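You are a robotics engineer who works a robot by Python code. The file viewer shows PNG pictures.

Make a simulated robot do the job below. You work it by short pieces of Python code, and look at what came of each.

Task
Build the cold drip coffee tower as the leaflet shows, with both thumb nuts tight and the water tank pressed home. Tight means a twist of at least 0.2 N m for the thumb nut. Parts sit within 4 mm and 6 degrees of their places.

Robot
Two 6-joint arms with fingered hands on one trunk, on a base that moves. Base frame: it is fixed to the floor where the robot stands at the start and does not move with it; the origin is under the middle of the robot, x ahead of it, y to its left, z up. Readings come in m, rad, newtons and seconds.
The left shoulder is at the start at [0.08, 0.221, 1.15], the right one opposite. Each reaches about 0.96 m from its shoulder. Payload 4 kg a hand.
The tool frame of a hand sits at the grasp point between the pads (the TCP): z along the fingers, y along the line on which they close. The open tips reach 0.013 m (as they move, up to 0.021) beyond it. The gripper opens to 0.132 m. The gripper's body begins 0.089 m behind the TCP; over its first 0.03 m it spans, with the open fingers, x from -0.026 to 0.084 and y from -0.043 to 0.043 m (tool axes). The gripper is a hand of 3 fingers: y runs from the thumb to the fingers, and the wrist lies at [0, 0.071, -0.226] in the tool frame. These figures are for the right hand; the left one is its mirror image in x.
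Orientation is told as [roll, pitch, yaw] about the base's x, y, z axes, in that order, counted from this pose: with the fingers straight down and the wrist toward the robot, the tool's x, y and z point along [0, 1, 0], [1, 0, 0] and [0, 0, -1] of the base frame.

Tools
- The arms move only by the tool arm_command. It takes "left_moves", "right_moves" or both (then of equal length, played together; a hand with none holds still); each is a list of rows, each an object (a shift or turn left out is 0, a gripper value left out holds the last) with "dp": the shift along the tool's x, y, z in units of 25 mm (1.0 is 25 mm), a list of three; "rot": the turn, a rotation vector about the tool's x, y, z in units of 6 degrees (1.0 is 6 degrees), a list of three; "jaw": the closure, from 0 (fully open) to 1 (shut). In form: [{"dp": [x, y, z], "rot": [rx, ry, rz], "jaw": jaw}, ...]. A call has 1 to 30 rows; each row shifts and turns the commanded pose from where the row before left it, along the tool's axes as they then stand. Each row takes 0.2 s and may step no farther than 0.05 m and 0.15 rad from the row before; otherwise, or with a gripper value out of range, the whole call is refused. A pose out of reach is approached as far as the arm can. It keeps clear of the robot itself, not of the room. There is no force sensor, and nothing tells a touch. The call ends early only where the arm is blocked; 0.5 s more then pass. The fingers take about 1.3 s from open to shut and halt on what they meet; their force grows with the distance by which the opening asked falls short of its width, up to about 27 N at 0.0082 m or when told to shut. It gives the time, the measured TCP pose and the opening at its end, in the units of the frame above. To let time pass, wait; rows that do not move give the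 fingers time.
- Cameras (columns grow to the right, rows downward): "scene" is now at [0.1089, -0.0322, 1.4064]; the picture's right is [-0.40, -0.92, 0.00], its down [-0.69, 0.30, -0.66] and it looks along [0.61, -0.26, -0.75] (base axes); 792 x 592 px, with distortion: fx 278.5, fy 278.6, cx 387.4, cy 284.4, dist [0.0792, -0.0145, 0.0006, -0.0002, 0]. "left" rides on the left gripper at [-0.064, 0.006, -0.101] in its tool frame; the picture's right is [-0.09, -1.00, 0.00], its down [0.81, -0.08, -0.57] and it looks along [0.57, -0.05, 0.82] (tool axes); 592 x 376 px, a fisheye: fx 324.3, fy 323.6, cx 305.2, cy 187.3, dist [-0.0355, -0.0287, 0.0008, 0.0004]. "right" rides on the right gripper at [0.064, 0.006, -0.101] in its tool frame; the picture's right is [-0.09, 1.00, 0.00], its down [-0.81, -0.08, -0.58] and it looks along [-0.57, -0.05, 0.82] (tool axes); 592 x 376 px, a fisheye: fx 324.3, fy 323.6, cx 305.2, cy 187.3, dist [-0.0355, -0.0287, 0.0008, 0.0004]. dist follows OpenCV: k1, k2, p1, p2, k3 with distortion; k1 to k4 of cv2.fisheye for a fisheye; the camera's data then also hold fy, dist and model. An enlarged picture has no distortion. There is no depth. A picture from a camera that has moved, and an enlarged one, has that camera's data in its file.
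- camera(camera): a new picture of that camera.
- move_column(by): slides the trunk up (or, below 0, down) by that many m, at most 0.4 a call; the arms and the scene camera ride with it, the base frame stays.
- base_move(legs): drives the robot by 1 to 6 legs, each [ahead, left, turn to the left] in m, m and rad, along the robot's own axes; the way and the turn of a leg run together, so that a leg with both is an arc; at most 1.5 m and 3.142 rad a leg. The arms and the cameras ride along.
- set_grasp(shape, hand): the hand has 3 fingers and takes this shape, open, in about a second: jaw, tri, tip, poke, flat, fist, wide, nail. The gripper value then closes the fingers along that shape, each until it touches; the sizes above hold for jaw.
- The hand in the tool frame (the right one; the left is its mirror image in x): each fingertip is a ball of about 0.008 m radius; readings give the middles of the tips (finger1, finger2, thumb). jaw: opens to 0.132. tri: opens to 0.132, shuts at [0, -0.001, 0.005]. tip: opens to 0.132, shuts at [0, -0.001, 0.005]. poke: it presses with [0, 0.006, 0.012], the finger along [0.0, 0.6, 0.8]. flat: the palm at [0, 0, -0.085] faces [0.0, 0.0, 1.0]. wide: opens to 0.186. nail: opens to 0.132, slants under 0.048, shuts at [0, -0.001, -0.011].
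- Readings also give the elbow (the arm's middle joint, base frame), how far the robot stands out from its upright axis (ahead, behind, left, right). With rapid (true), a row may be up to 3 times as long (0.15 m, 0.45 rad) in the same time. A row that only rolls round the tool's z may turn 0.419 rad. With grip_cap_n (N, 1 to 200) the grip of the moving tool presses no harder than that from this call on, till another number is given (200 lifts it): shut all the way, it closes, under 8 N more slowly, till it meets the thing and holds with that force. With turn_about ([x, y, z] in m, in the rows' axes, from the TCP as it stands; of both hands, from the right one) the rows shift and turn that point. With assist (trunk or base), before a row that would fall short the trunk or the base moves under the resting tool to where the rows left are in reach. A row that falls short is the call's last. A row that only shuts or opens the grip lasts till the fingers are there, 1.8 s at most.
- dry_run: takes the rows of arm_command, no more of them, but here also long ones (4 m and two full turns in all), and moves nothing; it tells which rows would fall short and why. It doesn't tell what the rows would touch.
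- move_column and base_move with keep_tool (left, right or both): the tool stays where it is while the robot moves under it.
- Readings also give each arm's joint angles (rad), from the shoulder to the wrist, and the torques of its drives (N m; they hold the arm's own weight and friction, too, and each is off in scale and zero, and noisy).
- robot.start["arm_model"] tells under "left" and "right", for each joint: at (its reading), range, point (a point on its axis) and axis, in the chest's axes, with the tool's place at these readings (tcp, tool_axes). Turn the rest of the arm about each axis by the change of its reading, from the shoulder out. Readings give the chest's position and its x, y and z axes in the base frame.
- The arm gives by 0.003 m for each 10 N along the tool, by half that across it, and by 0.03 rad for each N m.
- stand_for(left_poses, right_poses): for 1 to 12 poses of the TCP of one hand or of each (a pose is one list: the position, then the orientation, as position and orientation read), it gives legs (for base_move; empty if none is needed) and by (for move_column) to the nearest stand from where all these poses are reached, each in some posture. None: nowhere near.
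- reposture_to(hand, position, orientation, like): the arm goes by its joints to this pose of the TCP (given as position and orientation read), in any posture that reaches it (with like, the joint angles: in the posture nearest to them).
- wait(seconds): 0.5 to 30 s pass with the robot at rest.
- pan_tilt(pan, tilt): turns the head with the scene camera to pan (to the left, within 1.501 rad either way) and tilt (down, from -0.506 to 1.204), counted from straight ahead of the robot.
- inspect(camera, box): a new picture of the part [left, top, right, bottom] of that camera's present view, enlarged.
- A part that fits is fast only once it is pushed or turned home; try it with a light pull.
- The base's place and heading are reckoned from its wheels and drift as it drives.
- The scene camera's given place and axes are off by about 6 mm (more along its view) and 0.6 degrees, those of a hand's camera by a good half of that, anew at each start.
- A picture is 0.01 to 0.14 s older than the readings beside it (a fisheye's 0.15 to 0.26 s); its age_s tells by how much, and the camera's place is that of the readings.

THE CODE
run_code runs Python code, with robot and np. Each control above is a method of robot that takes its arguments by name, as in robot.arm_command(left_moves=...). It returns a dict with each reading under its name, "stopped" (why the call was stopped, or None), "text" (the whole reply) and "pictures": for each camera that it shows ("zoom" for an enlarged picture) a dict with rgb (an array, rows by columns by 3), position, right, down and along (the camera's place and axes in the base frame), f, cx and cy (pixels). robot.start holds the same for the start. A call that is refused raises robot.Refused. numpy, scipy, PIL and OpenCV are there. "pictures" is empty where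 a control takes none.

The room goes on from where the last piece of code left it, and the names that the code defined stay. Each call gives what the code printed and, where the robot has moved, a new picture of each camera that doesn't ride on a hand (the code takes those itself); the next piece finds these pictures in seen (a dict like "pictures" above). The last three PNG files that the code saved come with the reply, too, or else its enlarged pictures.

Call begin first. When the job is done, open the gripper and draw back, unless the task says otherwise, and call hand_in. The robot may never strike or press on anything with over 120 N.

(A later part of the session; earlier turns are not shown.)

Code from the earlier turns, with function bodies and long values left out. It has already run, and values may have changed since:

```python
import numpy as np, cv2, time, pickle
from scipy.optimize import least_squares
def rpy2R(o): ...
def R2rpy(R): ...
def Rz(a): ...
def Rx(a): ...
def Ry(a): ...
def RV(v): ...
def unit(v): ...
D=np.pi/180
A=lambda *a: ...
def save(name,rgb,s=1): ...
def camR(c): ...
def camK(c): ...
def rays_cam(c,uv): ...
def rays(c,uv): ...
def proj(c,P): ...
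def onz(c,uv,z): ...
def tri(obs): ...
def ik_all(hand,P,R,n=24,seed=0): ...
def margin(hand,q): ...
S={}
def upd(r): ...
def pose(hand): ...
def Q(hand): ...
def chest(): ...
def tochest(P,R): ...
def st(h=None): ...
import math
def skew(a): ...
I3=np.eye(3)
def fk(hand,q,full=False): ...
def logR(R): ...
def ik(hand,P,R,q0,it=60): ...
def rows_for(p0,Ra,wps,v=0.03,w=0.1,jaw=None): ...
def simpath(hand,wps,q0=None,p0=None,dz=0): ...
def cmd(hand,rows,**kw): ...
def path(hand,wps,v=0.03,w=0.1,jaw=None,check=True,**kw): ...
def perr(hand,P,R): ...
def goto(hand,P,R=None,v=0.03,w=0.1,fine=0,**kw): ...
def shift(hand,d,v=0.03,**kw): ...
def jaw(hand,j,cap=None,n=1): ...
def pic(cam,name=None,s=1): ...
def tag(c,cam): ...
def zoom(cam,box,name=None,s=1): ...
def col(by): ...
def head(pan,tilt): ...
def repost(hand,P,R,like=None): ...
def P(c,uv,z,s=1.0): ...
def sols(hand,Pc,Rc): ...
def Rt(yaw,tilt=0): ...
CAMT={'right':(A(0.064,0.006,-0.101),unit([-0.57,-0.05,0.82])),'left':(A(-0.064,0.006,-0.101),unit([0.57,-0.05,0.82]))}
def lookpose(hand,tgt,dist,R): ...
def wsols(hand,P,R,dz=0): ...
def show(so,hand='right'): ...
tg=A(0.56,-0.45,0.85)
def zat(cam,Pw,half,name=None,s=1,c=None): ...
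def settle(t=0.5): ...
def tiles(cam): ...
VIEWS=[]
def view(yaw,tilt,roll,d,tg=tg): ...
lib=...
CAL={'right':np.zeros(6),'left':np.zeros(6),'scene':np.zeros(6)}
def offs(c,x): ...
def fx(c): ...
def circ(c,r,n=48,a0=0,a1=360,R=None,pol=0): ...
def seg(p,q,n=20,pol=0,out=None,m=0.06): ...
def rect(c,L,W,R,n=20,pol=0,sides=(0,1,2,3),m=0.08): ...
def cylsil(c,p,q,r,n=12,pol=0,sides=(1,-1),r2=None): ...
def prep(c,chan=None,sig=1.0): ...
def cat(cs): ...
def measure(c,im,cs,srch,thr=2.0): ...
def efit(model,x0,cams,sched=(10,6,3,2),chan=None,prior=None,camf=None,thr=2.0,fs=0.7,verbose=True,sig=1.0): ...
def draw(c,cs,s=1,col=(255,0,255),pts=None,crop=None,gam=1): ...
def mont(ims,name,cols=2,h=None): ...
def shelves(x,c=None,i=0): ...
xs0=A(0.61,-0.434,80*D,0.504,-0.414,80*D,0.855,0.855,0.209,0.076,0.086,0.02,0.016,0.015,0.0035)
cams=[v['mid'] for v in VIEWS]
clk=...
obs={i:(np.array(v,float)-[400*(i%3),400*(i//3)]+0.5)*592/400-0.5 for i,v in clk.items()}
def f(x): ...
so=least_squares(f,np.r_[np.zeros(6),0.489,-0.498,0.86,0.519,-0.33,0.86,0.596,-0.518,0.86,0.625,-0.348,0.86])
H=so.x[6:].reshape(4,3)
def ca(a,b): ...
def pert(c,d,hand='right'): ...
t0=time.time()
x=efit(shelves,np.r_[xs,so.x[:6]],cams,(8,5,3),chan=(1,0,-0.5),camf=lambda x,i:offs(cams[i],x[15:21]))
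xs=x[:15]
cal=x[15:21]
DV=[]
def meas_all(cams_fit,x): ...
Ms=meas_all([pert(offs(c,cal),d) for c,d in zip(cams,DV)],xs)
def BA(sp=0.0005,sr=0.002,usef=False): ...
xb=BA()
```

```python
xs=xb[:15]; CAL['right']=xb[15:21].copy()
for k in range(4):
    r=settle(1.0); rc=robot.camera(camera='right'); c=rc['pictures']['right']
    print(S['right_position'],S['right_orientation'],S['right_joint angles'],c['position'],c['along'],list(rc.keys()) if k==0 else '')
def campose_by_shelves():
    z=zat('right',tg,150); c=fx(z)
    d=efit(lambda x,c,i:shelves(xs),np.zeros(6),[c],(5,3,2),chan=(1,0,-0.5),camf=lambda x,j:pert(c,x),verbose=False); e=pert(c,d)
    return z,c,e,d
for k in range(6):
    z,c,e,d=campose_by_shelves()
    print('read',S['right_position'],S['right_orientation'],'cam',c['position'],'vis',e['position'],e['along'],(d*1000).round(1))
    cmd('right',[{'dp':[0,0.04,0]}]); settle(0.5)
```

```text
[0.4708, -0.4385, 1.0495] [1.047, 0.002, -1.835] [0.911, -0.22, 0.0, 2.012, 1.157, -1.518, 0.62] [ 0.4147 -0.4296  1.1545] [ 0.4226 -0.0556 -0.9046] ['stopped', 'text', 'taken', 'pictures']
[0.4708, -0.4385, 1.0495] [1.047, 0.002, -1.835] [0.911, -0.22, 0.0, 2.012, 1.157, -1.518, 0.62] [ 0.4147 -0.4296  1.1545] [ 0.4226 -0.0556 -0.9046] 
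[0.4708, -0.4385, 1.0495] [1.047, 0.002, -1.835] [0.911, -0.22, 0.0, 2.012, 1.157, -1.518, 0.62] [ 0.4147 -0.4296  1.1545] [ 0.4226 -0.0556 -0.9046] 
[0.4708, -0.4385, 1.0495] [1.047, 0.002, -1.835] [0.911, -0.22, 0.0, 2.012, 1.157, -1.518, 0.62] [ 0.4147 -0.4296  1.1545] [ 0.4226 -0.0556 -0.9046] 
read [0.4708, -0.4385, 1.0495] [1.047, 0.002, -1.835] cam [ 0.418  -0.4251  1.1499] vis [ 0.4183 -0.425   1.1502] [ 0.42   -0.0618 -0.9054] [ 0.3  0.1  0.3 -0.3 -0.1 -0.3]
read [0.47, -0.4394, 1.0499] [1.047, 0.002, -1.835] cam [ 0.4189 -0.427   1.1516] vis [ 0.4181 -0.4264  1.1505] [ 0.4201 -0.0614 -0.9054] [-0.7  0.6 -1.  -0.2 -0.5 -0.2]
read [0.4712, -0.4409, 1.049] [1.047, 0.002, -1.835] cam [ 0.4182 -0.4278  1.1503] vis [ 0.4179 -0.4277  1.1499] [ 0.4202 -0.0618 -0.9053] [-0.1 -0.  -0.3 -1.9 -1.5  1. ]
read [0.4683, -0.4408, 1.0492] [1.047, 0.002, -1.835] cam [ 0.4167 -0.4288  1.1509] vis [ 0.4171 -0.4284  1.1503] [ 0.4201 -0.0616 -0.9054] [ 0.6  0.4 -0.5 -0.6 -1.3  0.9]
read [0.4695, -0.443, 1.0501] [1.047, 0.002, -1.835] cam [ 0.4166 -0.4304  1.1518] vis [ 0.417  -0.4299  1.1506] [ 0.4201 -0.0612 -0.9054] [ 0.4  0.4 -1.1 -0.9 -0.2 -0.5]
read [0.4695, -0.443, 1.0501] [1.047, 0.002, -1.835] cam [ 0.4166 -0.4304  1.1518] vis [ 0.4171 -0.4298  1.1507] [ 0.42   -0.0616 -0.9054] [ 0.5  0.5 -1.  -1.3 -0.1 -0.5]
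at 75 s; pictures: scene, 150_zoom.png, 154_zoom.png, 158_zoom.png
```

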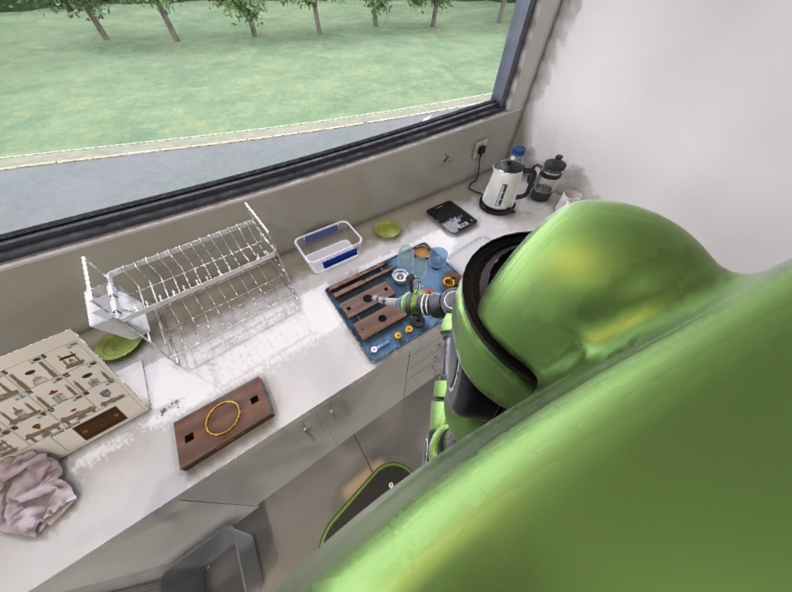

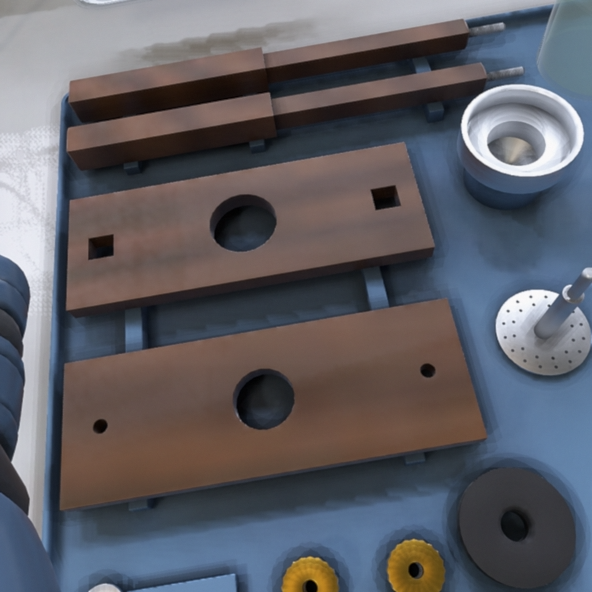

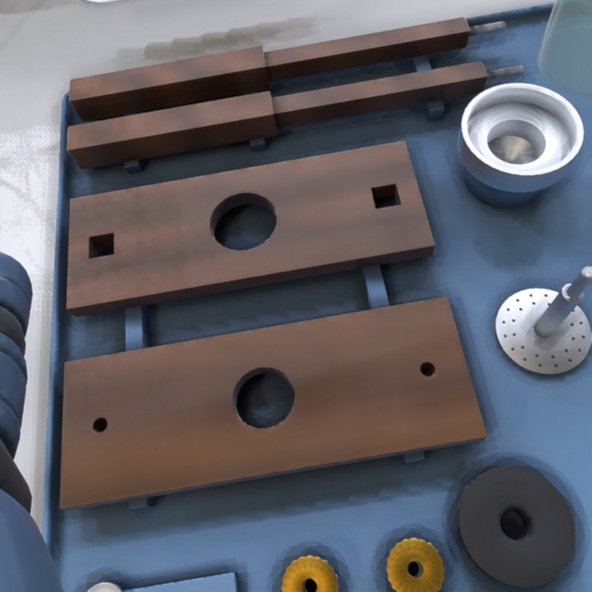

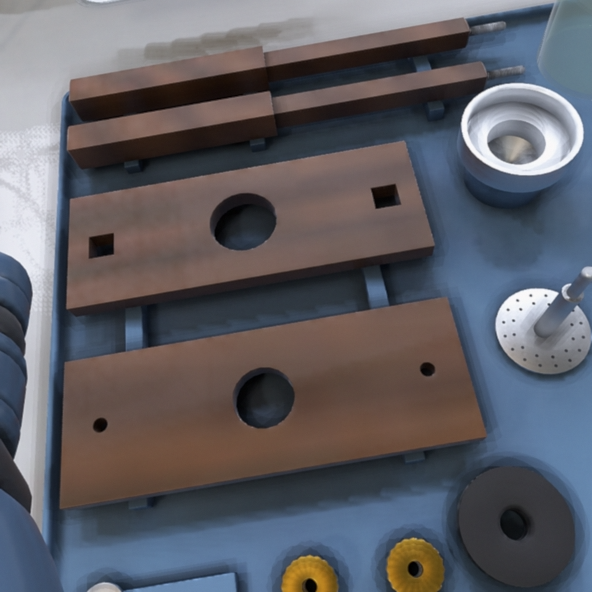

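```python
def dummy(): save('z.png',np.zeros((2,2,3)))
print(xs)
for nm,uv in [('A bot',(70,80)),('A sh',(262,48)),('A top',(463,20)),('B bot',(67,128)),('B sh',(270,93))]:
    print(nm,onz(e,[uv],0.885))
tp=A(0.69,-0.47,0.875)
PV=[]
for yaw,tilt,roll,d in [(-100,45,0,0.27),(-130,25,0,0.27)]:
    R=Rt(yaw,tilt)@Rx(roll*D); Pp=lookpose('right',tp,d,R); print(Pp)
    goto('right',Pp,R); settle(); c=pic('right')
    PV.append([c]+[zat('right',p,70,c=c) for p in (A(0.72,-0.35,0.88),A(0.69,-0.47,0.88),A(0.665,-0.605,0.88))])
mont([z['rgb'] for v in PV for z in v[1:]],'a.png',3,450)
```

```text
[ 0.6062 -0.4298  1.4051  0.502  -0.4114  1.4051  0.8748  0.8727  0.2084  0.0754  0.0844  0.0197  0.0158  0.0148  0.0036]
A bot [[ 0.7474 -0.3504  0.885 ]]
A sh [[ 0.7245 -0.4777  0.885 ]]
A top [[ 0.6961 -0.6075  0.885 ]]
B bot [[ 0.7065 -0.3428  0.885 ]]
B sh [[ 0.6846 -0.4713  0.885 ]]
[ 0.6675 -0.4736  1.0237]
[ 0.7086 -0.4954  1.0221]
at 80 s; pictures: scene, a.png
```

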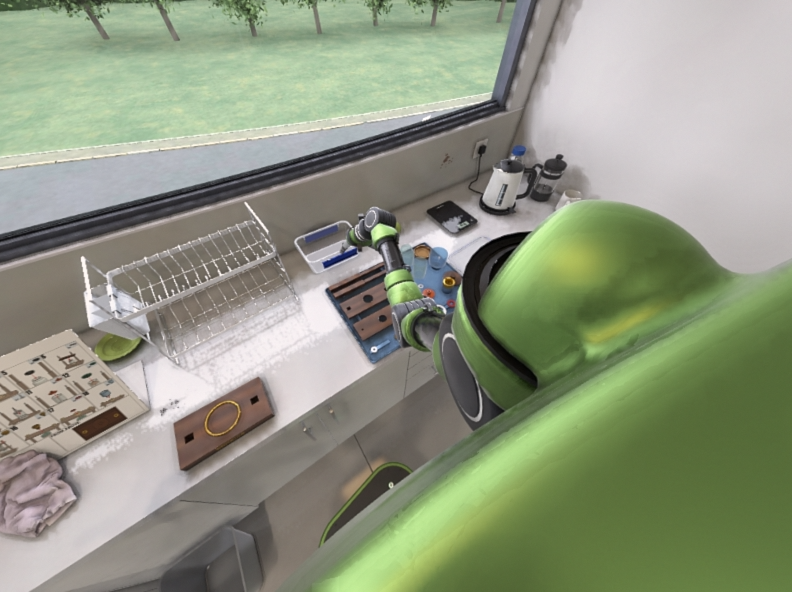

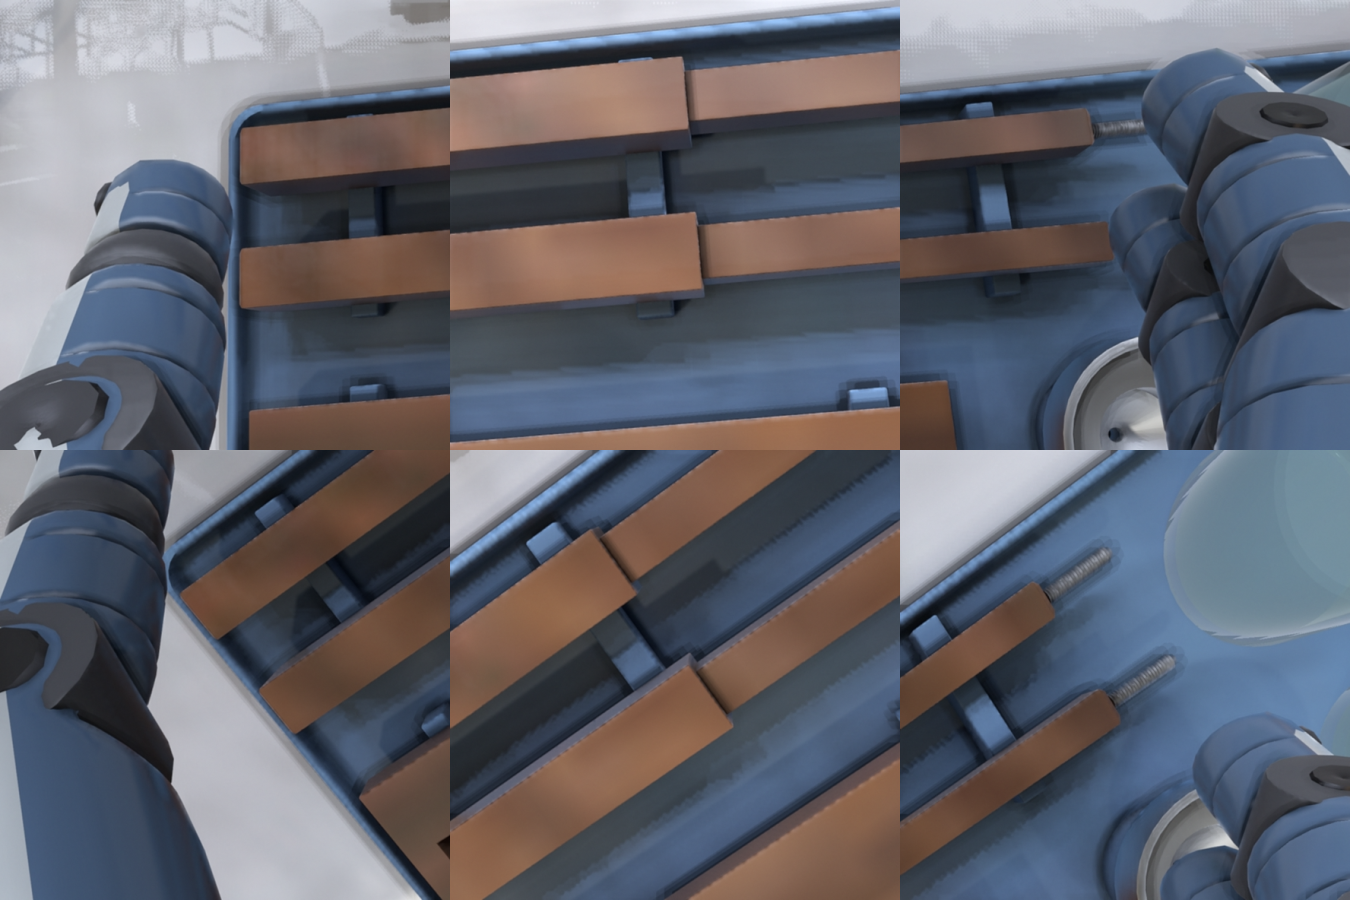

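```python
def mp(c,uv,ox,oy,s): return (c,(A(*uv)-[ox,oy]+0.5)/s-0.5)
s=450/592; Z=[[fx(z) for z in v[1:]] for v in PV]
pts={'A_sh_far':[mp(Z[0][1],(684,57),450,0,s),mp(Z[1][1],(596,532),450,450,s)],
'A_sh_near':[mp(Z[0][1],(688,133),450,0,s),mp(Z[1][1],(635,592),450,450,s)],
'B_sh_far':[mp(Z[0][1],(695,212),450,0,s),mp(Z[1][1],(692,663),450,450,s)],
'B_sh_near':[mp(Z[0][1],(702,288),450,0,s),mp(Z[1][1],(731,721),450,450,s)],
'A_bot_far':[mp(Z[0][0],(242,128),0,0,s),mp(Z[1][0],(181,595),0,450,s)],
'B_bot_near':[mp(Z[0][0],(243,309),0,0,s),mp(Z[1][0],(297,733),0,450,s)],
'A_top_far':[mp(Z[0][2],(1088,110),900,0,s),mp(Z[1][2],(1033,582),900,450,s)]}
for k,v in pts.items(): print(k,tri(v))
def posts(x,c,i):
    cs=[]; z,w1,w2,L1,L2,Ls,rs=x[6:13]
    for k in (0,1):
        cx,cy,a=x[3*k:3*k+3]; R=Rz(a); C=A(cx,cy,z); ex=R[:,0]; up=A(0,0,1)
        cs+=rect(C-ex*L1/2+up*w1/2,L1,w1,R,30,-1,sides=(1,3),m=0.03)+rect(C-ex*L1/2+up*w1/2,L1,w1,R,5,-1,sides=(0,2),m=0.2)
        cs+=rect(C+ex*L2/2+up*w2/2,L2,w2,R,30,-1,sides=(1,3),m=0.03)+rect(C+ex*L2/2+up*w2/2,L2,w2,R,5,-1,sides=(0,),m=0.2)
    return cs
cams2=Z[0]+Z[1]
a=(tri(pts['A_sh_far'])[0]+tri(pts['A_sh_near'])[0])/2; b=(tri(pts['B_sh_far'])[0]+tri(pts['B_sh_near'])[0])/2
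xp=A(a[0],a[1],-101*D,b[0],b[1],-101*D,a[2]-0.0095,0.019,0.0145,0.13,0.132,0.024,0.003)
xp=efit(posts,xp,cams2,(12,8,5,3),chan=(1,0,-0.5),prior=[.01,.01,.1]*2+[.01]*7,thr=4); print(xp)
mont([draw(c,posts(xp,c,0)) for c in cams2],'a.png',3,400)
for k,uv in enumerate([(1110,553),(1174,660)]):
    print(onz(Z[1][2],[mp(None,uv,900,450,s)[1]],xp[6]))
```

```text
A_sh_far (array([ 0.7309, -0.4799,  0.8857]), array([0.0001, 0.0001]))
A_sh_near (array([ 0.7135, -0.4756,  0.8782]), array([0.0006, 0.0006]))
B_sh_far (array([ 0.6914, -0.473 ,  0.8836]), array([0.0002, 0.0002]))
B_sh_near (array([ 0.6731, -0.4694,  0.8802]), array([0.0003, 0.0003]))
A_bot_far (array([ 0.7524, -0.3528,  0.8861]), array([0.0007, 0.0007]))
B_bot_near (array([ 0.6934, -0.3426,  0.8846]), array([0.0007, 0.0007]))
A_top_far (array([ 0.7067, -0.6144,  0.8771]), array([0.0003, 0.0003]))
fit: inliers ['69/270 0.45', '88/270 0.63', '58/270 0.28', '71/270 0.46', '93/270 0.51', '47/270 0.45']
[ 0.7228 -0.4774 -1.7367  0.6821 -0.4706 -1.7362  0.8734  0.0196  0.0136  0.1294  0.132   0.024   0.003 ]
[[ 0.6954 -0.6391  0.8734]]
[[ 0.6543 -0.6323  0.8734]]
at 80 s; pictures: a.png
```

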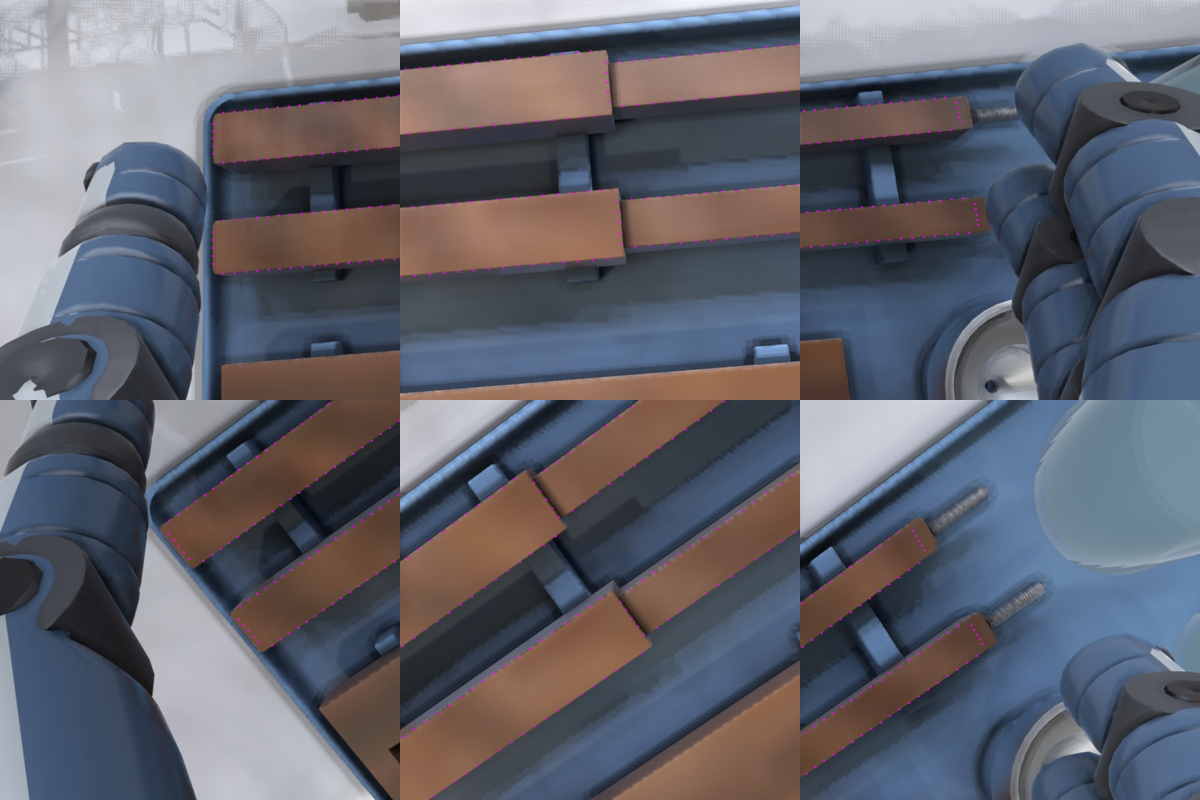

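```python
tb=A(0.565,0.145,0.875); U=A(0.167,0.986,0); V=A(0.986,-0.167,0)
BV=[]
shift('right',[0,0,0.08]); 
R=Rt(-100,40); goto('right',A(0.55,-0.15,1.12),R)
for yaw,tilt,roll,d in [(-100,35,0,0.3),(-70,50,0,0.3),(-125,10,0,0.3),(-110,70,0,0.34)]:
    R=Rt(yaw,tilt)@Rx(roll*D); Pp=lookpose('right',tb,d,R); print(Pp,show(wsols('right',Pp,R)))
    goto('right',Pp,R); settle(); c=pic('right')
    BV.append([c]+[zat('right',tb,160,c=c)]+[zat('right',tb+U*s*0.085,35,c=c) for s in (1,-1)])
mont([v[k]['rgb'] for k in (1,2,3) for v in BV],'a.png',4,330)
```

```text
[0.5678 0.1354 1.0552] [([-0.73, 0.26, 0.0, 1.69, 0.06, -1.07, 2.24], 0.76)]
[0.5283 0.1221 1.0502] [([-0.61, 0.01, 0.0, 1.88, 0.59, -1.0, 1.41], 0.68), ([-0.61, 0.01, 0.0, 1.88, -2.55, 1.0, -1.73], 0.31)]
[0.6255 0.0916 1.0364] [([-0.53, 0.5, 0.0, 1.4, 0.16, -1.19, 2.64], 0.36)]
[0.4459 0.1766 1.0578] [([-1.23, 0.12, 0.0, 1.58, 2.01, 0.93, -0.14], 0.64), ([-1.23, 0.12, 0.0, 1.58, -1.13, -0.93, 3.0], 0.01)]
at 97 s; pictures: scene, a.png
```

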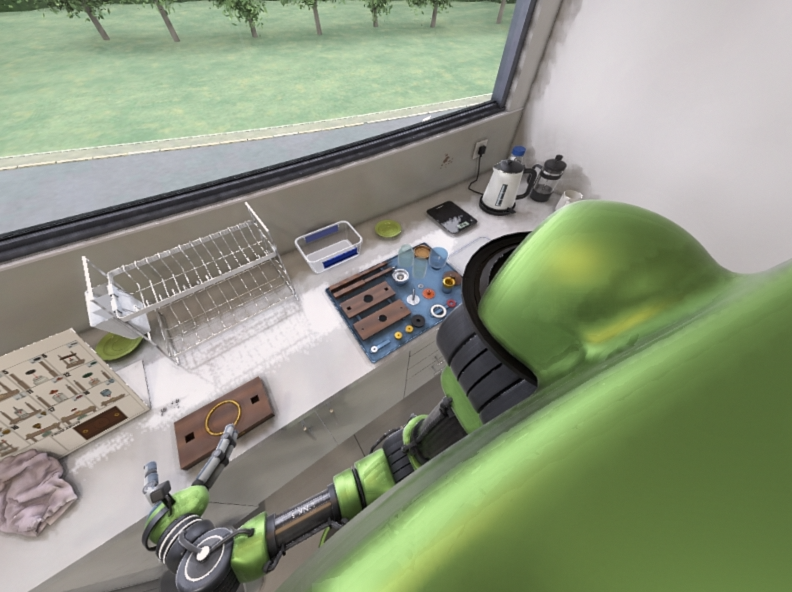

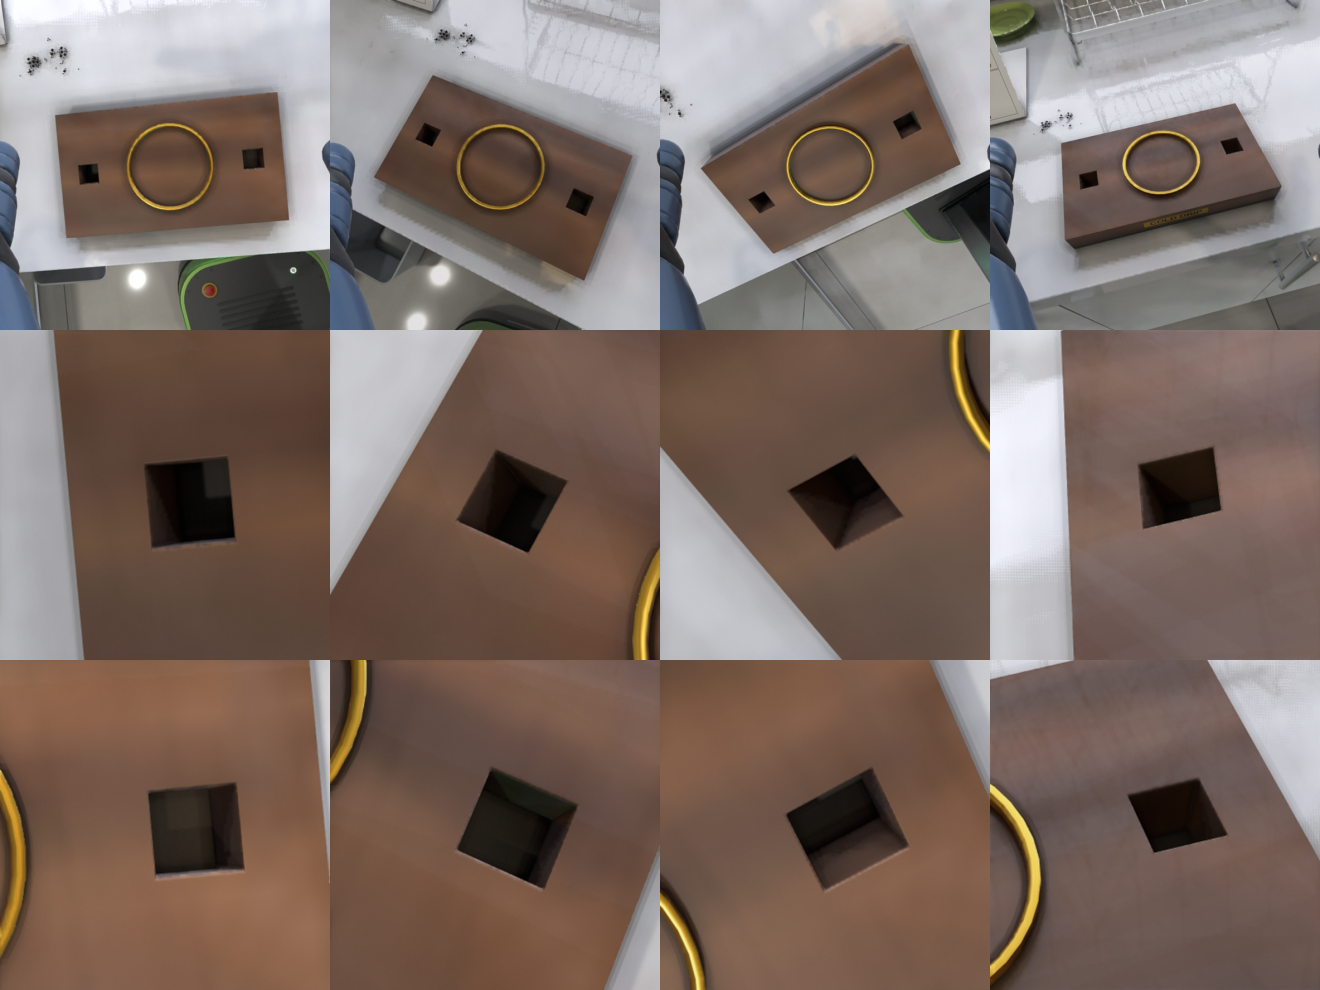

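```python
lib=r'''
def pert2(c,d):
    Rr=RV(d[3:]); e=dict(c); e['position']=c['position']+d[:3]
    for k in('right','down','along'): e[k]=Rr@c[k]
    return e
def mfit(model,x0,sig0,groups,sched=(8,5,3,2),sp=0.0006,sr=0.0015,**kw):
    cams=[fx(c) for g in groups for c in g]; gi=[k for k,g in enumerate(groups) for c in g]; n=len(x0)
    sg=[]
    for g in groups:
        m=2.5 if g[0]['cam']=='scene' else 1; sg+=[sp*m]*3+[sr*m]*3
    camf=lambda x,i: pert2(cams[i],x[n+6*gi[i]:n+6*gi[i]+6])
    x=efit(lambda x,c,i:model(x[:n],c,i),np.r_[x0,np.zeros(6*len(groups))],cams,sched,prior=np.r_[sig0,sg],camf=camf,**kw)
    return x[:n],[camf(x,i) for i in range(len(cams))],x[n:].reshape(-1,6)
def basem(x,c=None,i=0):
    R=Rz(x[2]); C=A(x[0],x[1],x[3]); cs=rect(C,x[4],x[5],R,16,0)
    for s in(1,-1): cs+=rect(C+R[:,0]*s*x[6],x[7],x[7],R,8,0,m=0.15)
    return cs
'''
open('lib6.py','w').write(lib); exec(lib)
s=330/592
hl=tri([mp(fx(BV[k][2]),uv,330*k,330,s) for k,uv in enumerate([(190,503),(512,501),(845,503),(1180,487)])]); 
hr=tri([mp(fx(BV[k][3]),uv,330*k,660,s) for k,uv in enumerate([(196,831),(517,828),(847,829),(1177,815)])]); print(hl,hr)
m=(hl[0]+hr[0])/2; d=hl[0]-hr[0]
x0=A(m[0],m[1],math.atan2(d[1],d[0]),m[2],0.226,0.126,np.linalg.norm(d)/2,0.0205)
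xb_,cf,dv=mfit(basem,x0,[.01]*8,[v[1:] for v in BV],(10,6,3,2),thr=1.5); print(xb_,xb_[2]/D,(dv*1000).round(1))
mont([draw(c,basem(xb_)) for c in cf[:6]],'a.png',3,400)
```

```text
(array([0.5765, 0.2252, 0.8793]), array([0.0008, 0.0008, 0.002 , 0.0008])) (array([0.5484, 0.0593, 0.8789]), array([0.0011, 0.0003, 0.0019, 0.0009]))
fit: inliers ['113/128 0.27', '35/128 0.17', '32/128 0.43', '123/128 0.30', '42/128 0.11', '31/128 0.22', '128/128 0.15', '42/128 0.18', '36/128 0.13', '128/128 0.19', '46/128 0.18', '42/128 0.09']
[0.5628 0.1425 1.404  0.8791 0.2278 0.1288 0.0843 0.0206] 80.44496360054447 [[ 0.5  0.3 -0.4  0.8 -1.1  0.5]
 [-0.3  0.2  0.9  0.6 -0.2  0.9]
 [-0.5 -0.9 -0.1 -2.5  1.1 -0.7]
 [ 0.3  0.4 -0.4  0.9 -0.7  0.7]]
at 97 s; pictures: a.png
```

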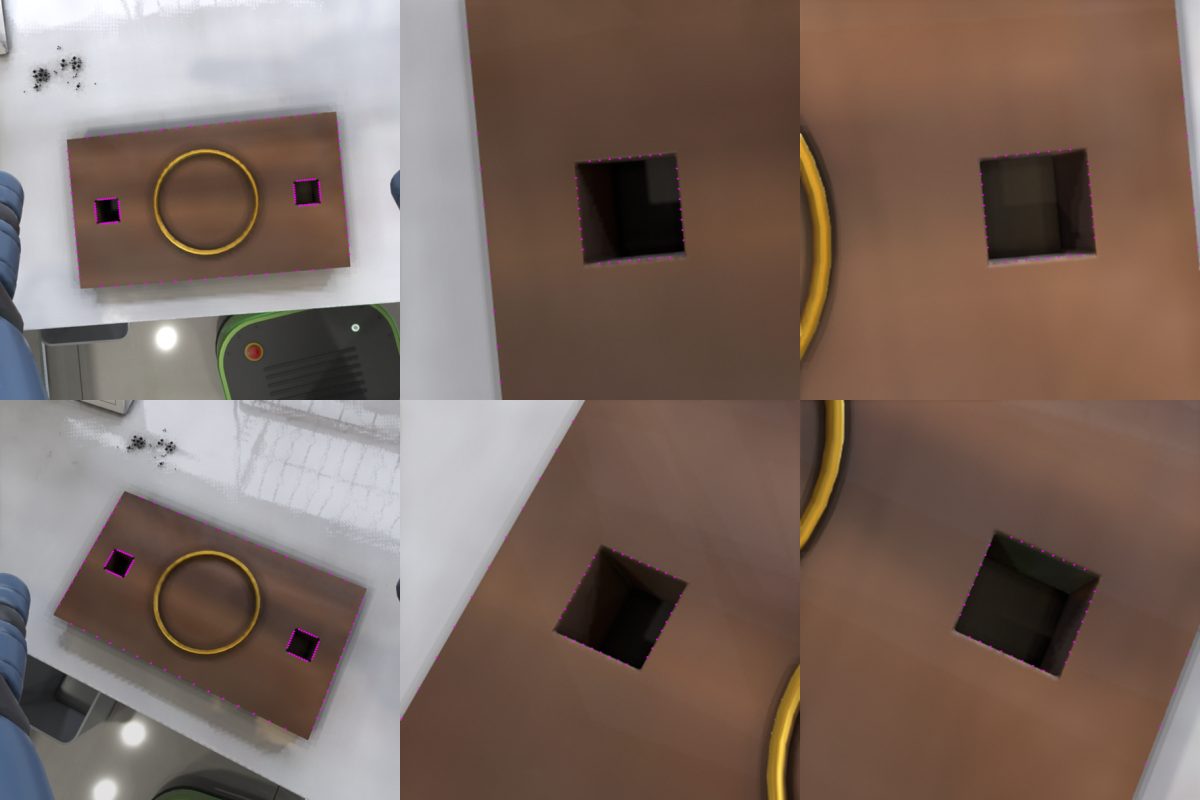

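```python
XB=xb_.copy(); TC=A(XB[0],XB[1],XB[3]); U=Rz(XB[2])[:,0]; V=-Rz(XB[2])[:,1]; print(U,V)
# hole depth and ring
c=cf[2]; s=400/592
for uv,corner in [((1060,251),(-1,-1))]:
    X=TC-U*XB[6]+U*corner[0]*XB[7]/2+V*corner[1]*XB[7]/2
    for d in (0.015,0.02,0.025,0.03): print(d,(proj(c,X-A(0,0,d))[0]+0.5)*s-0.5+[800,0])
def ringm(x,c,i): return [circ(TC+A(0,0,x[0]),x[1],40,pol=1),circ(TC+A(0,0,x[0]),x[2],40,pol=-1)]
print(efit(ringm,[0.003,0.04,0.043],[cf[0],cf[3],cf[6],cf[9]],(5,3,2),chan=(0.5,1,-1)))
goto('right',A(0.5,-0.2,1.12),Rt(-115,45)); st()
for yaw,tilt,roll,d in [(100,-35,0,0.3),(70,-50,0,0.3),(125,-10,0,0.3),(110,-70,0,0.34),(40,-65,0,0.32),(10,-75,0,0.32),(150,-30,0,0.3),(100,-35,25,0.3),(100,-35,-25,0.3)]:
    R=Rt(yaw,tilt)@Rx(roll*D); Pp=lookpose('left',tb,d,R); print(yaw,tilt,roll,Pp,show(wsols('left',Pp,R),'left'))
dummy()
```

```text
[0.166  0.9861 0.    ] [ 0.9861 -0.166  -0.    ]
0.015 [1073.0361  252.1894]
0.02 [1065.9392  251.9135]
0.025 [1059.0673  251.6462]
0.03 [1052.4099  251.3874]
fit: inliers ['80/80 0.40', '80/80 0.24', '60/80 0.50', '80/80 0.37']
[0.0049 0.0405 0.0434]
left [0.3687, 0.5202, 0.967] [0.374, -0.341, -0.066] gap 0.1321 q [0.663, -0.059, 0.0, 1.941, -0.506, -1.934, -0.709]
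right [0.5004, -0.198, 1.1204] [0.784, 0.0, -2.007] gap 0.132 q [-0.103, -0.269, 0.0, 2.41, 0.302, -1.185, 1.84]
t 100.3 base [-0.0003, -0.0022, 0.001] chest [0.0026, -0.0004, 1.4981] stopped None
100 -35 0 [0.5678 0.1546 1.0552] [([-0.05, -0.03, 0.0, 2.06, 0.57, -1.33, 1.64], 0.5), ([-0.05, -0.03, 0.0, 2.06, -2.57, 1.33, -1.5], 0.29)]
70 -50 0 [0.5283 0.1679 1.0502] [([0.23, -0.15, 0.0, 2.04, -2.11, 1.6, -2.29], 0.41), ([0.23, -0.15, 0.0, 2.04, 1.03, -1.6, 0.85], 0.41)]
125 -10 0 [0.6255 0.1984 1.0364] [([0.03, 0.3, 0.0, 1.7, 0.49, -1.46, 2.17], 0.55), ([0.03, 0.3, 0.0, 1.7, -2.66, 1.46, -0.97], 0.21)]
110 -70 0 [0.4459 0.1134 1.0578] [([-0.67, -0.54, 0.0, 2.16, 2.4, 0.42, -0.57], 0.41), ([-0.67, -0.54, 0.0, 2.16, -0.74, -0.42, 2.57], 0.41)]
40 -65 0 [0.5108 0.2252 1.0505] []
10 -75 0 [0.5531 0.2701 1.0312] []
150 -30 0 [0.5673 0.167  1.0541] [([-0.3, 0.07, 0.0, 1.97, -0.25, -1.23, 2.71], 0.29)]
100 -35 25 [0.5672 0.2159 1.0409] [([0.36, 0.02, 0.0, 1.83, -1.93, 1.6, -1.94], 0.41), ([0.36, 0.02, 0.0, 1.83, 1.21, -1.6, 1.21], 0.41)]
100 -35 -25 [0.5842 0.0944 1.0472] [([-0.44, 0.14, 0.0, 1.85, -0.11, -1.35, 2.1], 0.66)]
at 100 s; pictures: scene
```

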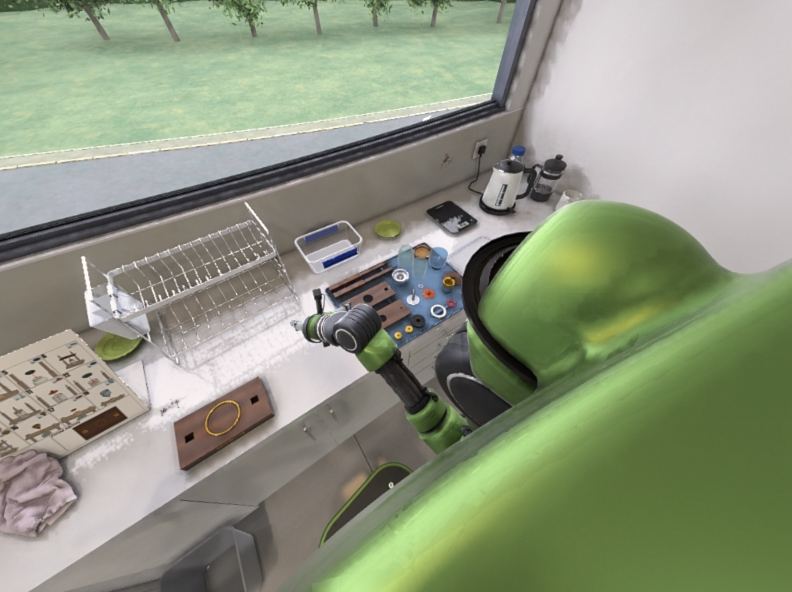

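```python
def jsim(hand,q0,q1,n=10,ptsT=()):
    c,M=chest()
    for s in np.linspace(0,1,n):
        q=np.array(q0)*(1-s)+np.array(q1)*s; p,R,pts,_=fk(hand,q,True)
        print('%.2f'%s,'tcp',(c+M@p).round(3),'z',(M@R[:,2]).round(2),'elb',(c+M@pts[3]).round(2),'wr',(c+M@pts[5]).round(2),*[(c+M@(p+R@np.array(t))).round(2) for t in ptsT])
R=Rt(100,-35); Pp=A(0.52,0.25,1.12); so=wsols('left',Pp,R); print(show(so,'left'))
q1=[q for q in so if q[5]<0][0]
jsim('left',Q('left'),q1,7)
repost('left',Pp,R,q1); st('left')
LV=[]
for yaw,tilt,roll,d in [(100,-35,0,0.3),(70,-50,0,0.3),(100,-35,25,0.3),(125,-10,0,0.3),(145,-30,0,0.3),(100,-35,-25,0.3),(105,-65,0,0.34)]:
    R=Rt(yaw,tilt)@Rx(roll*D); Pp=lookpose('left',tb,d,R)
    goto('left',Pp,R); settle(); c=pic('left')
    LV.append([c]+[zat('left',tb,160,c=c)])
mont([draw(v[1],basem(XB)) for v in LV],'a.png',4,300)
```

```text
[([0.25, -0.05, 0.0, 2.29, -2.4, 1.66, -1.58], 0.27), ([0.25, -0.05, 0.0, 2.29, 0.74, -1.66, 1.56], 0.27)]
0.00 tcp [0.368 0.519 0.969] z [ 0.34  0.34 -0.88] elb [0.09 0.23 1.12] wr [0.36 0.44 1.19]
0.17 tcp [0.427 0.503 0.999] z [ 0.51  0.43 -0.75] elb [0.09 0.23 1.12] wr [0.37 0.42 1.21]
0.33 tcp [0.472 0.476 1.031] z [ 0.6   0.48 -0.65] elb [0.09 0.23 1.12] wr [0.38 0.39 1.23]
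0.50 tcp [0.502 0.439 1.059] z [ 0.63  0.49 -0.61] elb [0.1  0.23 1.12] wr [0.38 0.37 1.25]
0.67 tcp [0.521 0.389 1.081] z [ 0.63  0.44 -0.64] elb [0.1  0.23 1.12] wr [0.38 0.34 1.27]
0.83 tcp [0.527 0.326 1.099] z [ 0.61  0.32 -0.73] elb [0.1  0.23 1.12] wr [0.38 0.32 1.29]
1.00 tcp [0.52 0.25 1.12] z [ 0.56  0.1  -0.82] elb [0.1  0.22 1.12] wr [0.38 0.3  1.3 ]
left [0.5202, 0.251, 1.1211] [-0.612, -0.001, 1.744] gap 0.1321 q [0.251, -0.056, 0.0, 2.3, 0.744, -1.658, 1.562]
t 104.0 base [-0.0003, -0.0022, 0.001] chest [0.0026, -0.0007, 1.4981] stopped None
at 120 s; pictures: scene, a.png
```

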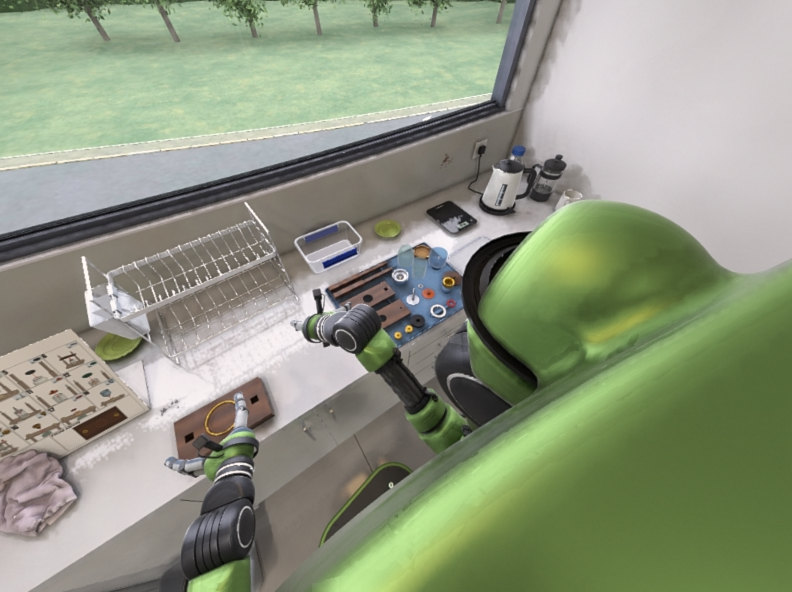

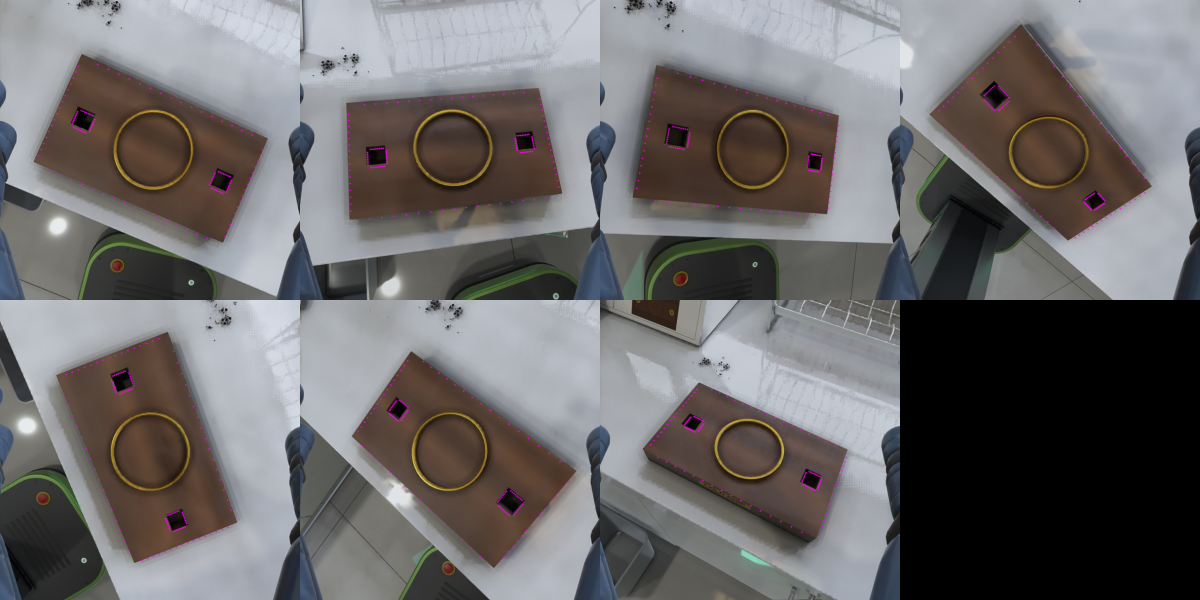

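```python
def calib(cams,model,x0,sig0,cal0,sp=0.0006,sr=0.0015,sched=(10,6,3,2),**kw):
    n=len(x0); N=len(cams)
    x=efit(lambda x,c,i:model(x[:n],c,i),np.r_[x0,cal0],cams,sched[:2],prior=np.r_[sig0,[0.01]*3,[0.015]*3],camf=lambda x,i:offs(cams[i],x[n:n+6]),**kw)
    x=efit(lambda x,c,i:model(x[:n],c,i),np.r_[x,np.zeros(6*N)],cams,sched[1:],prior=lambda x:np.r_[(x[:n]-x0)/sig0,x[n:n+3]/0.008,x[n+3:n+6]/0.012,(x[n+6:].reshape(-1,6)/([sp]*3+[sr]*3)).ravel()],camf=lambda x,i:pert2(offs(cams[i],x[n:n+6]),x[n+6+6*i:n+12+6*i]),**kw)
    return x[:n],x[n:n+6],x[n+6:].reshape(-1,6)
cl=[v[1] for v in LV]
m=lambda x,c,i: basem(np.r_[x,XB[4:]])
a,cal,dv=calib(cl,m,XB[:4],np.full(4,0.01),np.zeros(6),thr=1.5); print(a-XB[:4],cal*1000,'\n',(dv*1000).round(1))
a,cal,dv=calib(cl,m,XB[:4],A(3e-4,3e-4,1e-3,3e-4),cal,thr=1.5); print(a-XB[:4],cal*1000,'\n',(dv*1000).round(1))
CAL['left']=cal.copy()
goto('left',A(0.42,0.42,1.1),Rt(100,-50)); goto('right',A(0.40,-0.68,1.15),Rt(-170,30)); st()
SV=[]
for pan,tilt in [(-0.75,0.9),(-0.2,0.8),(0.3,1.0),(0.0,0.6)]:
    head(pan,tilt); settle(); c=pic('scene'); SV.append((zat('scene',TC,70,c=c),zat('scene',A(0.555,-0.42,0.87),60,c=c)))
mont([draw(z,basem(XB)+shelves(xs)) for v in SV for z in v],'a.png',4,240)
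```

```text
fit: inliers ['6/128 1.41', '90/128 0.38', '123/128 0.43', '74/128 0.92', '64/128 0.93', '117/128 0.47', '64/128 1.00']
fit: inliers ['118/128 0.10', '126/128 0.13', '127/128 0.13', '128/128 0.13', '108/128 0.09', '126/128 0.19', '128/128 0.15']
[ 0.0002 -0.0003  0.0027  0.0005] [-0.1922  2.4274  2.9901 -0.4695  4.1264  0.275 ] 
 [[-0.4  0.6  0.   1.2  0.6 -0.1]
 [ 0.   0.3 -0.9  1.   0.2  0.1]
 [ 0.  -0.1  0.4 -0.6 -0.2 -0.4]
 [ 0.3 -0.6 -0.2 -0.6 -0.6  0.9]
 [-0.5  0.3  0.2  0.6  1.  -0.2]
 [ 0.3  0.1  0.2  0.3 -0.4 -0.2]
 [ 0.1 -0.7  0.3 -1.4 -0.7 -0.6]]
fit: inliers ['11/128 1.43', '73/128 0.92', '123/128 0.47', '41/128 1.32', '72/128 0.90', '92/128 0.56', '64/128 1.08']
fit: inliers ['118/128 0.09', '125/128 0.12', '127/128 0.13', '128/128 0.16', '110/128 0.10', '125/128 0.20', '128/128 0.16']
[ 0.     -0.0001  0.0001  0.0001] [-0.4842  2.4648  3.347  -0.5534  4.1546  2.8204] 
 [[-0.4  0.6  0.   1.2  0.7 -0.1]
 [-0.1  0.3 -0.9  0.9  0.5  0.1]
 [-0.   0.   0.4 -0.5 -0.1 -0.5]
 [ 0.5 -0.5 -0.3 -0.3 -0.8  0.8]
 [-0.4  0.5  0.2  0.8  0.8 -0.2]
 [ 0.4  0.1  0.1  0.2 -0.5 -0.2]
 [-0.  -0.7  0.2 -1.5 -0.5 -0.5]]
left [0.4435, 0.2268, 1.0789] [-1.043, -0.002, 1.801] gap 0.1321 q [0.195, -0.606, 0.0, 2.36, 0.888, -0.927, 0.956]
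right [0.3996, -0.6823, 1.1473] [0.524, -0.002, -2.963] gap 0.132 q [1.005, 0.29, 0.0, 1.995, 0.466, -1.552, 1.936]
t 125.9 base [-0.0003, -0.0022, 0.001] chest [0.0017, -0.0011, 1.4978] stopped None
at 133 s; pictures: scene, a.png
```

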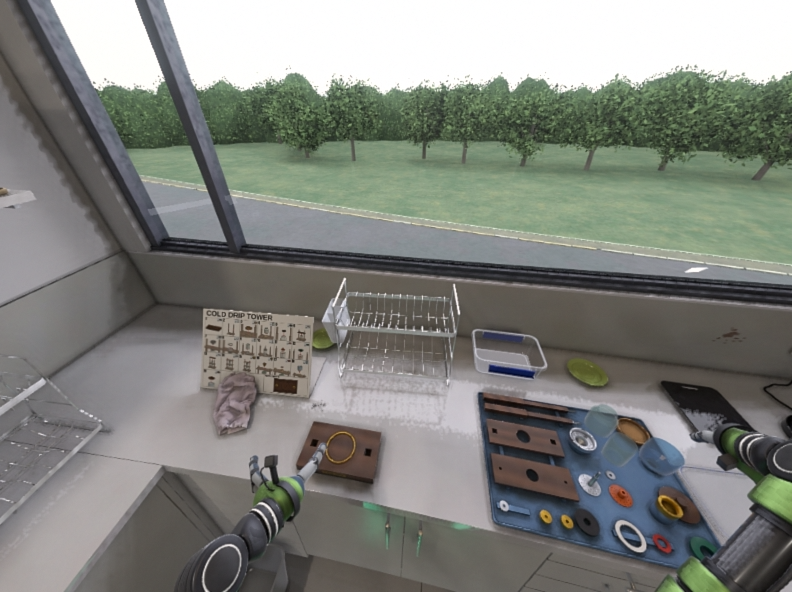

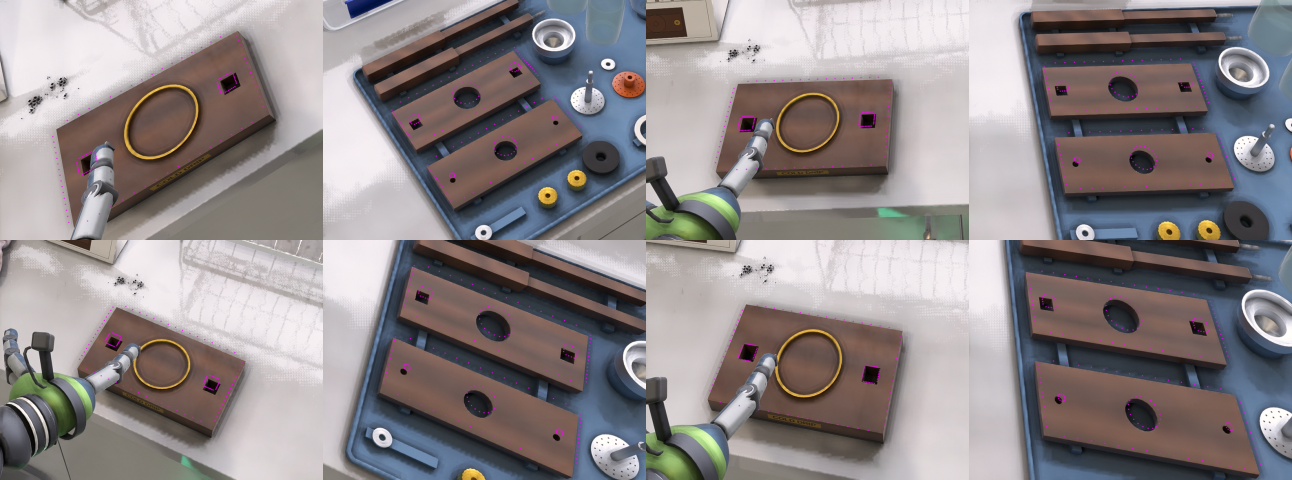

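```python
p,R=pose('left'); rows,_=rows_for(p,R,[(A(0.42,0.42,1.1),Rt(100,-50))]); print(robot.dry_run(left_moves=rows)['text']); print(robot.dry_run(left_moves=rows).keys())
lib=r'''
def extra(r):
    return [l for l in r['text'].split('\n') if not l.startswith(('time_s','left_','right_','trunk travel','robot x','stands out','chest ','head pan'))]
def cmd(hand,rows,**kw):
    r=None
    for i in range(0,len(rows),30):
        r=upd(robot.arm_command(**{hand+'_moves':rows[i:i+30]},**kw)); ex=extra(r)
        if ex: print('NOTE',ex)
        if r['stopped']: print('STOPPED',r['stopped']); break
        if any('short' in l for l in ex): break
    return r
def path(hand,wps,v=0.03,w=0.1,jaw=None,check=True,tol=0.006,**kw):
    p,R=pose(hand); rows,_=rows_for(p,R,wps,v,w,jaw)
    if check:
        s=simpath(hand,wps)
        if s['err']>2e-3 or s['jump']>0.6: raise RuntimeError('path not ok err %.4f margin %.3f jump %.2f q %s'%(s['err'],s['margin'],s['jump'],s['q']))
        if len(rows)<=30:
            t=robot.dry_run(**{hand+'_moves':rows})['text']
            if not t.startswith('every row'): raise RuntimeError('dry run: '+t)
    r=cmd(hand,rows,**kw)
    if r['stopped']: raise RuntimeError('stopped: '+str(r['stopped']))
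    e,a=perr(hand,*wps[-1])
    if np.linalg.norm(e)>tol or np.linalg.norm(a)>0.04: raise RuntimeError('fell short by %s %s'%(e,a))
    return r
'''
open('lib7.py','w').write(lib); exec(lib)
cs_=[z for v in SV for z in v]
m=lambda x,c,i: basem(XB) if i%2==0 else shelves(xs)
x=efit(lambda x,c,i:m(x,c,i),np.zeros(6),cs_,(20,14,8,5,3),prior=[0.01]*3+[0.015]*3,camf=lambda x,i:offs(cs_[i],x),thr=2); print(x*1000)
a,cal,dv=calib(cs_,m,np.zeros(1),np.ones(1),x,sched=(5,5,3,2),sp=0.001,sr=0.002); print(cal*1000,'\n',(dv*1000).round(1))
CAL['scene']=cal.copy()
mont([draw(fx(z),basem(XB)+shelves(xs)) for z in cs_[:4]],'a.png',2,400)
```

```text
left hand would fall short: row 1, 2, 3, 4, 5, 6, 7 (row 1: the arm would meet the robot's body; short by 0.028 m and 0.017 rad; another posture of the arm reaches the last pose; with assist the robot looks for a place from which the rows are in reach)
left fingertips at the last pose, as now bent (base frame): [[0.421, 0.495, 1.105], [0.406, 0.493, 1.087], [0.439, 0.347, 1.097]]
dict_keys(['stopped', 'text', 'left hand would fall short', 'left fingertips at the last pose, as now bent (base frame)', 'pictures'])
fit: inliers ['68/128 0.78', '129/208 0.69', '63/128 1.02', '153/208 0.64', '93/128 0.30', '155/208 0.52', '62/128 1.02', '96/208 1.09']
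[  7.3974   0.3959 -11.6024   7.6949  -7.6896  -0.4765]
fit: inliers ['76/128 0.87', '129/208 0.69', '67/128 0.80', '149/208 0.67', '93/128 0.25', '146/208 0.59', '45/128 1.11', '91/208 1.14']
fit: inliers ['105/128 0.19', '206/208 0.13', '125/128 0.18', '206/208 0.10', '123/128 0.13', '205/208 0.11', '125/128 0.19', '204/208 0.18']
[ 4.0372  4.2162 -4.6305  9.3609 -4.3629 -0.9518] 
 [[ 0.5  0.9 -0.3  2.1 -1.1  0.7]
 [ 0.5 -0.2  0.4 -0.9 -1.   0.3]
 [-0.1  0.5 -0.1  1.5 -0.   0.6]
 [ 0.2 -0.5  0.1 -1.3 -0.1 -0.4]
 [ 0.3  0.3  0.1  0.9 -1.4  0.1]
 [ 0.8 -1.  -0.1 -1.9 -0.9 -0.2]
 [-0.6  0.3 -0.2  0.9  1.5  0.1]
 [-0.6 -0.7 -0.2 -1.5  1.  -1.1]]
at 133 s; pictures: scene, a.png
```

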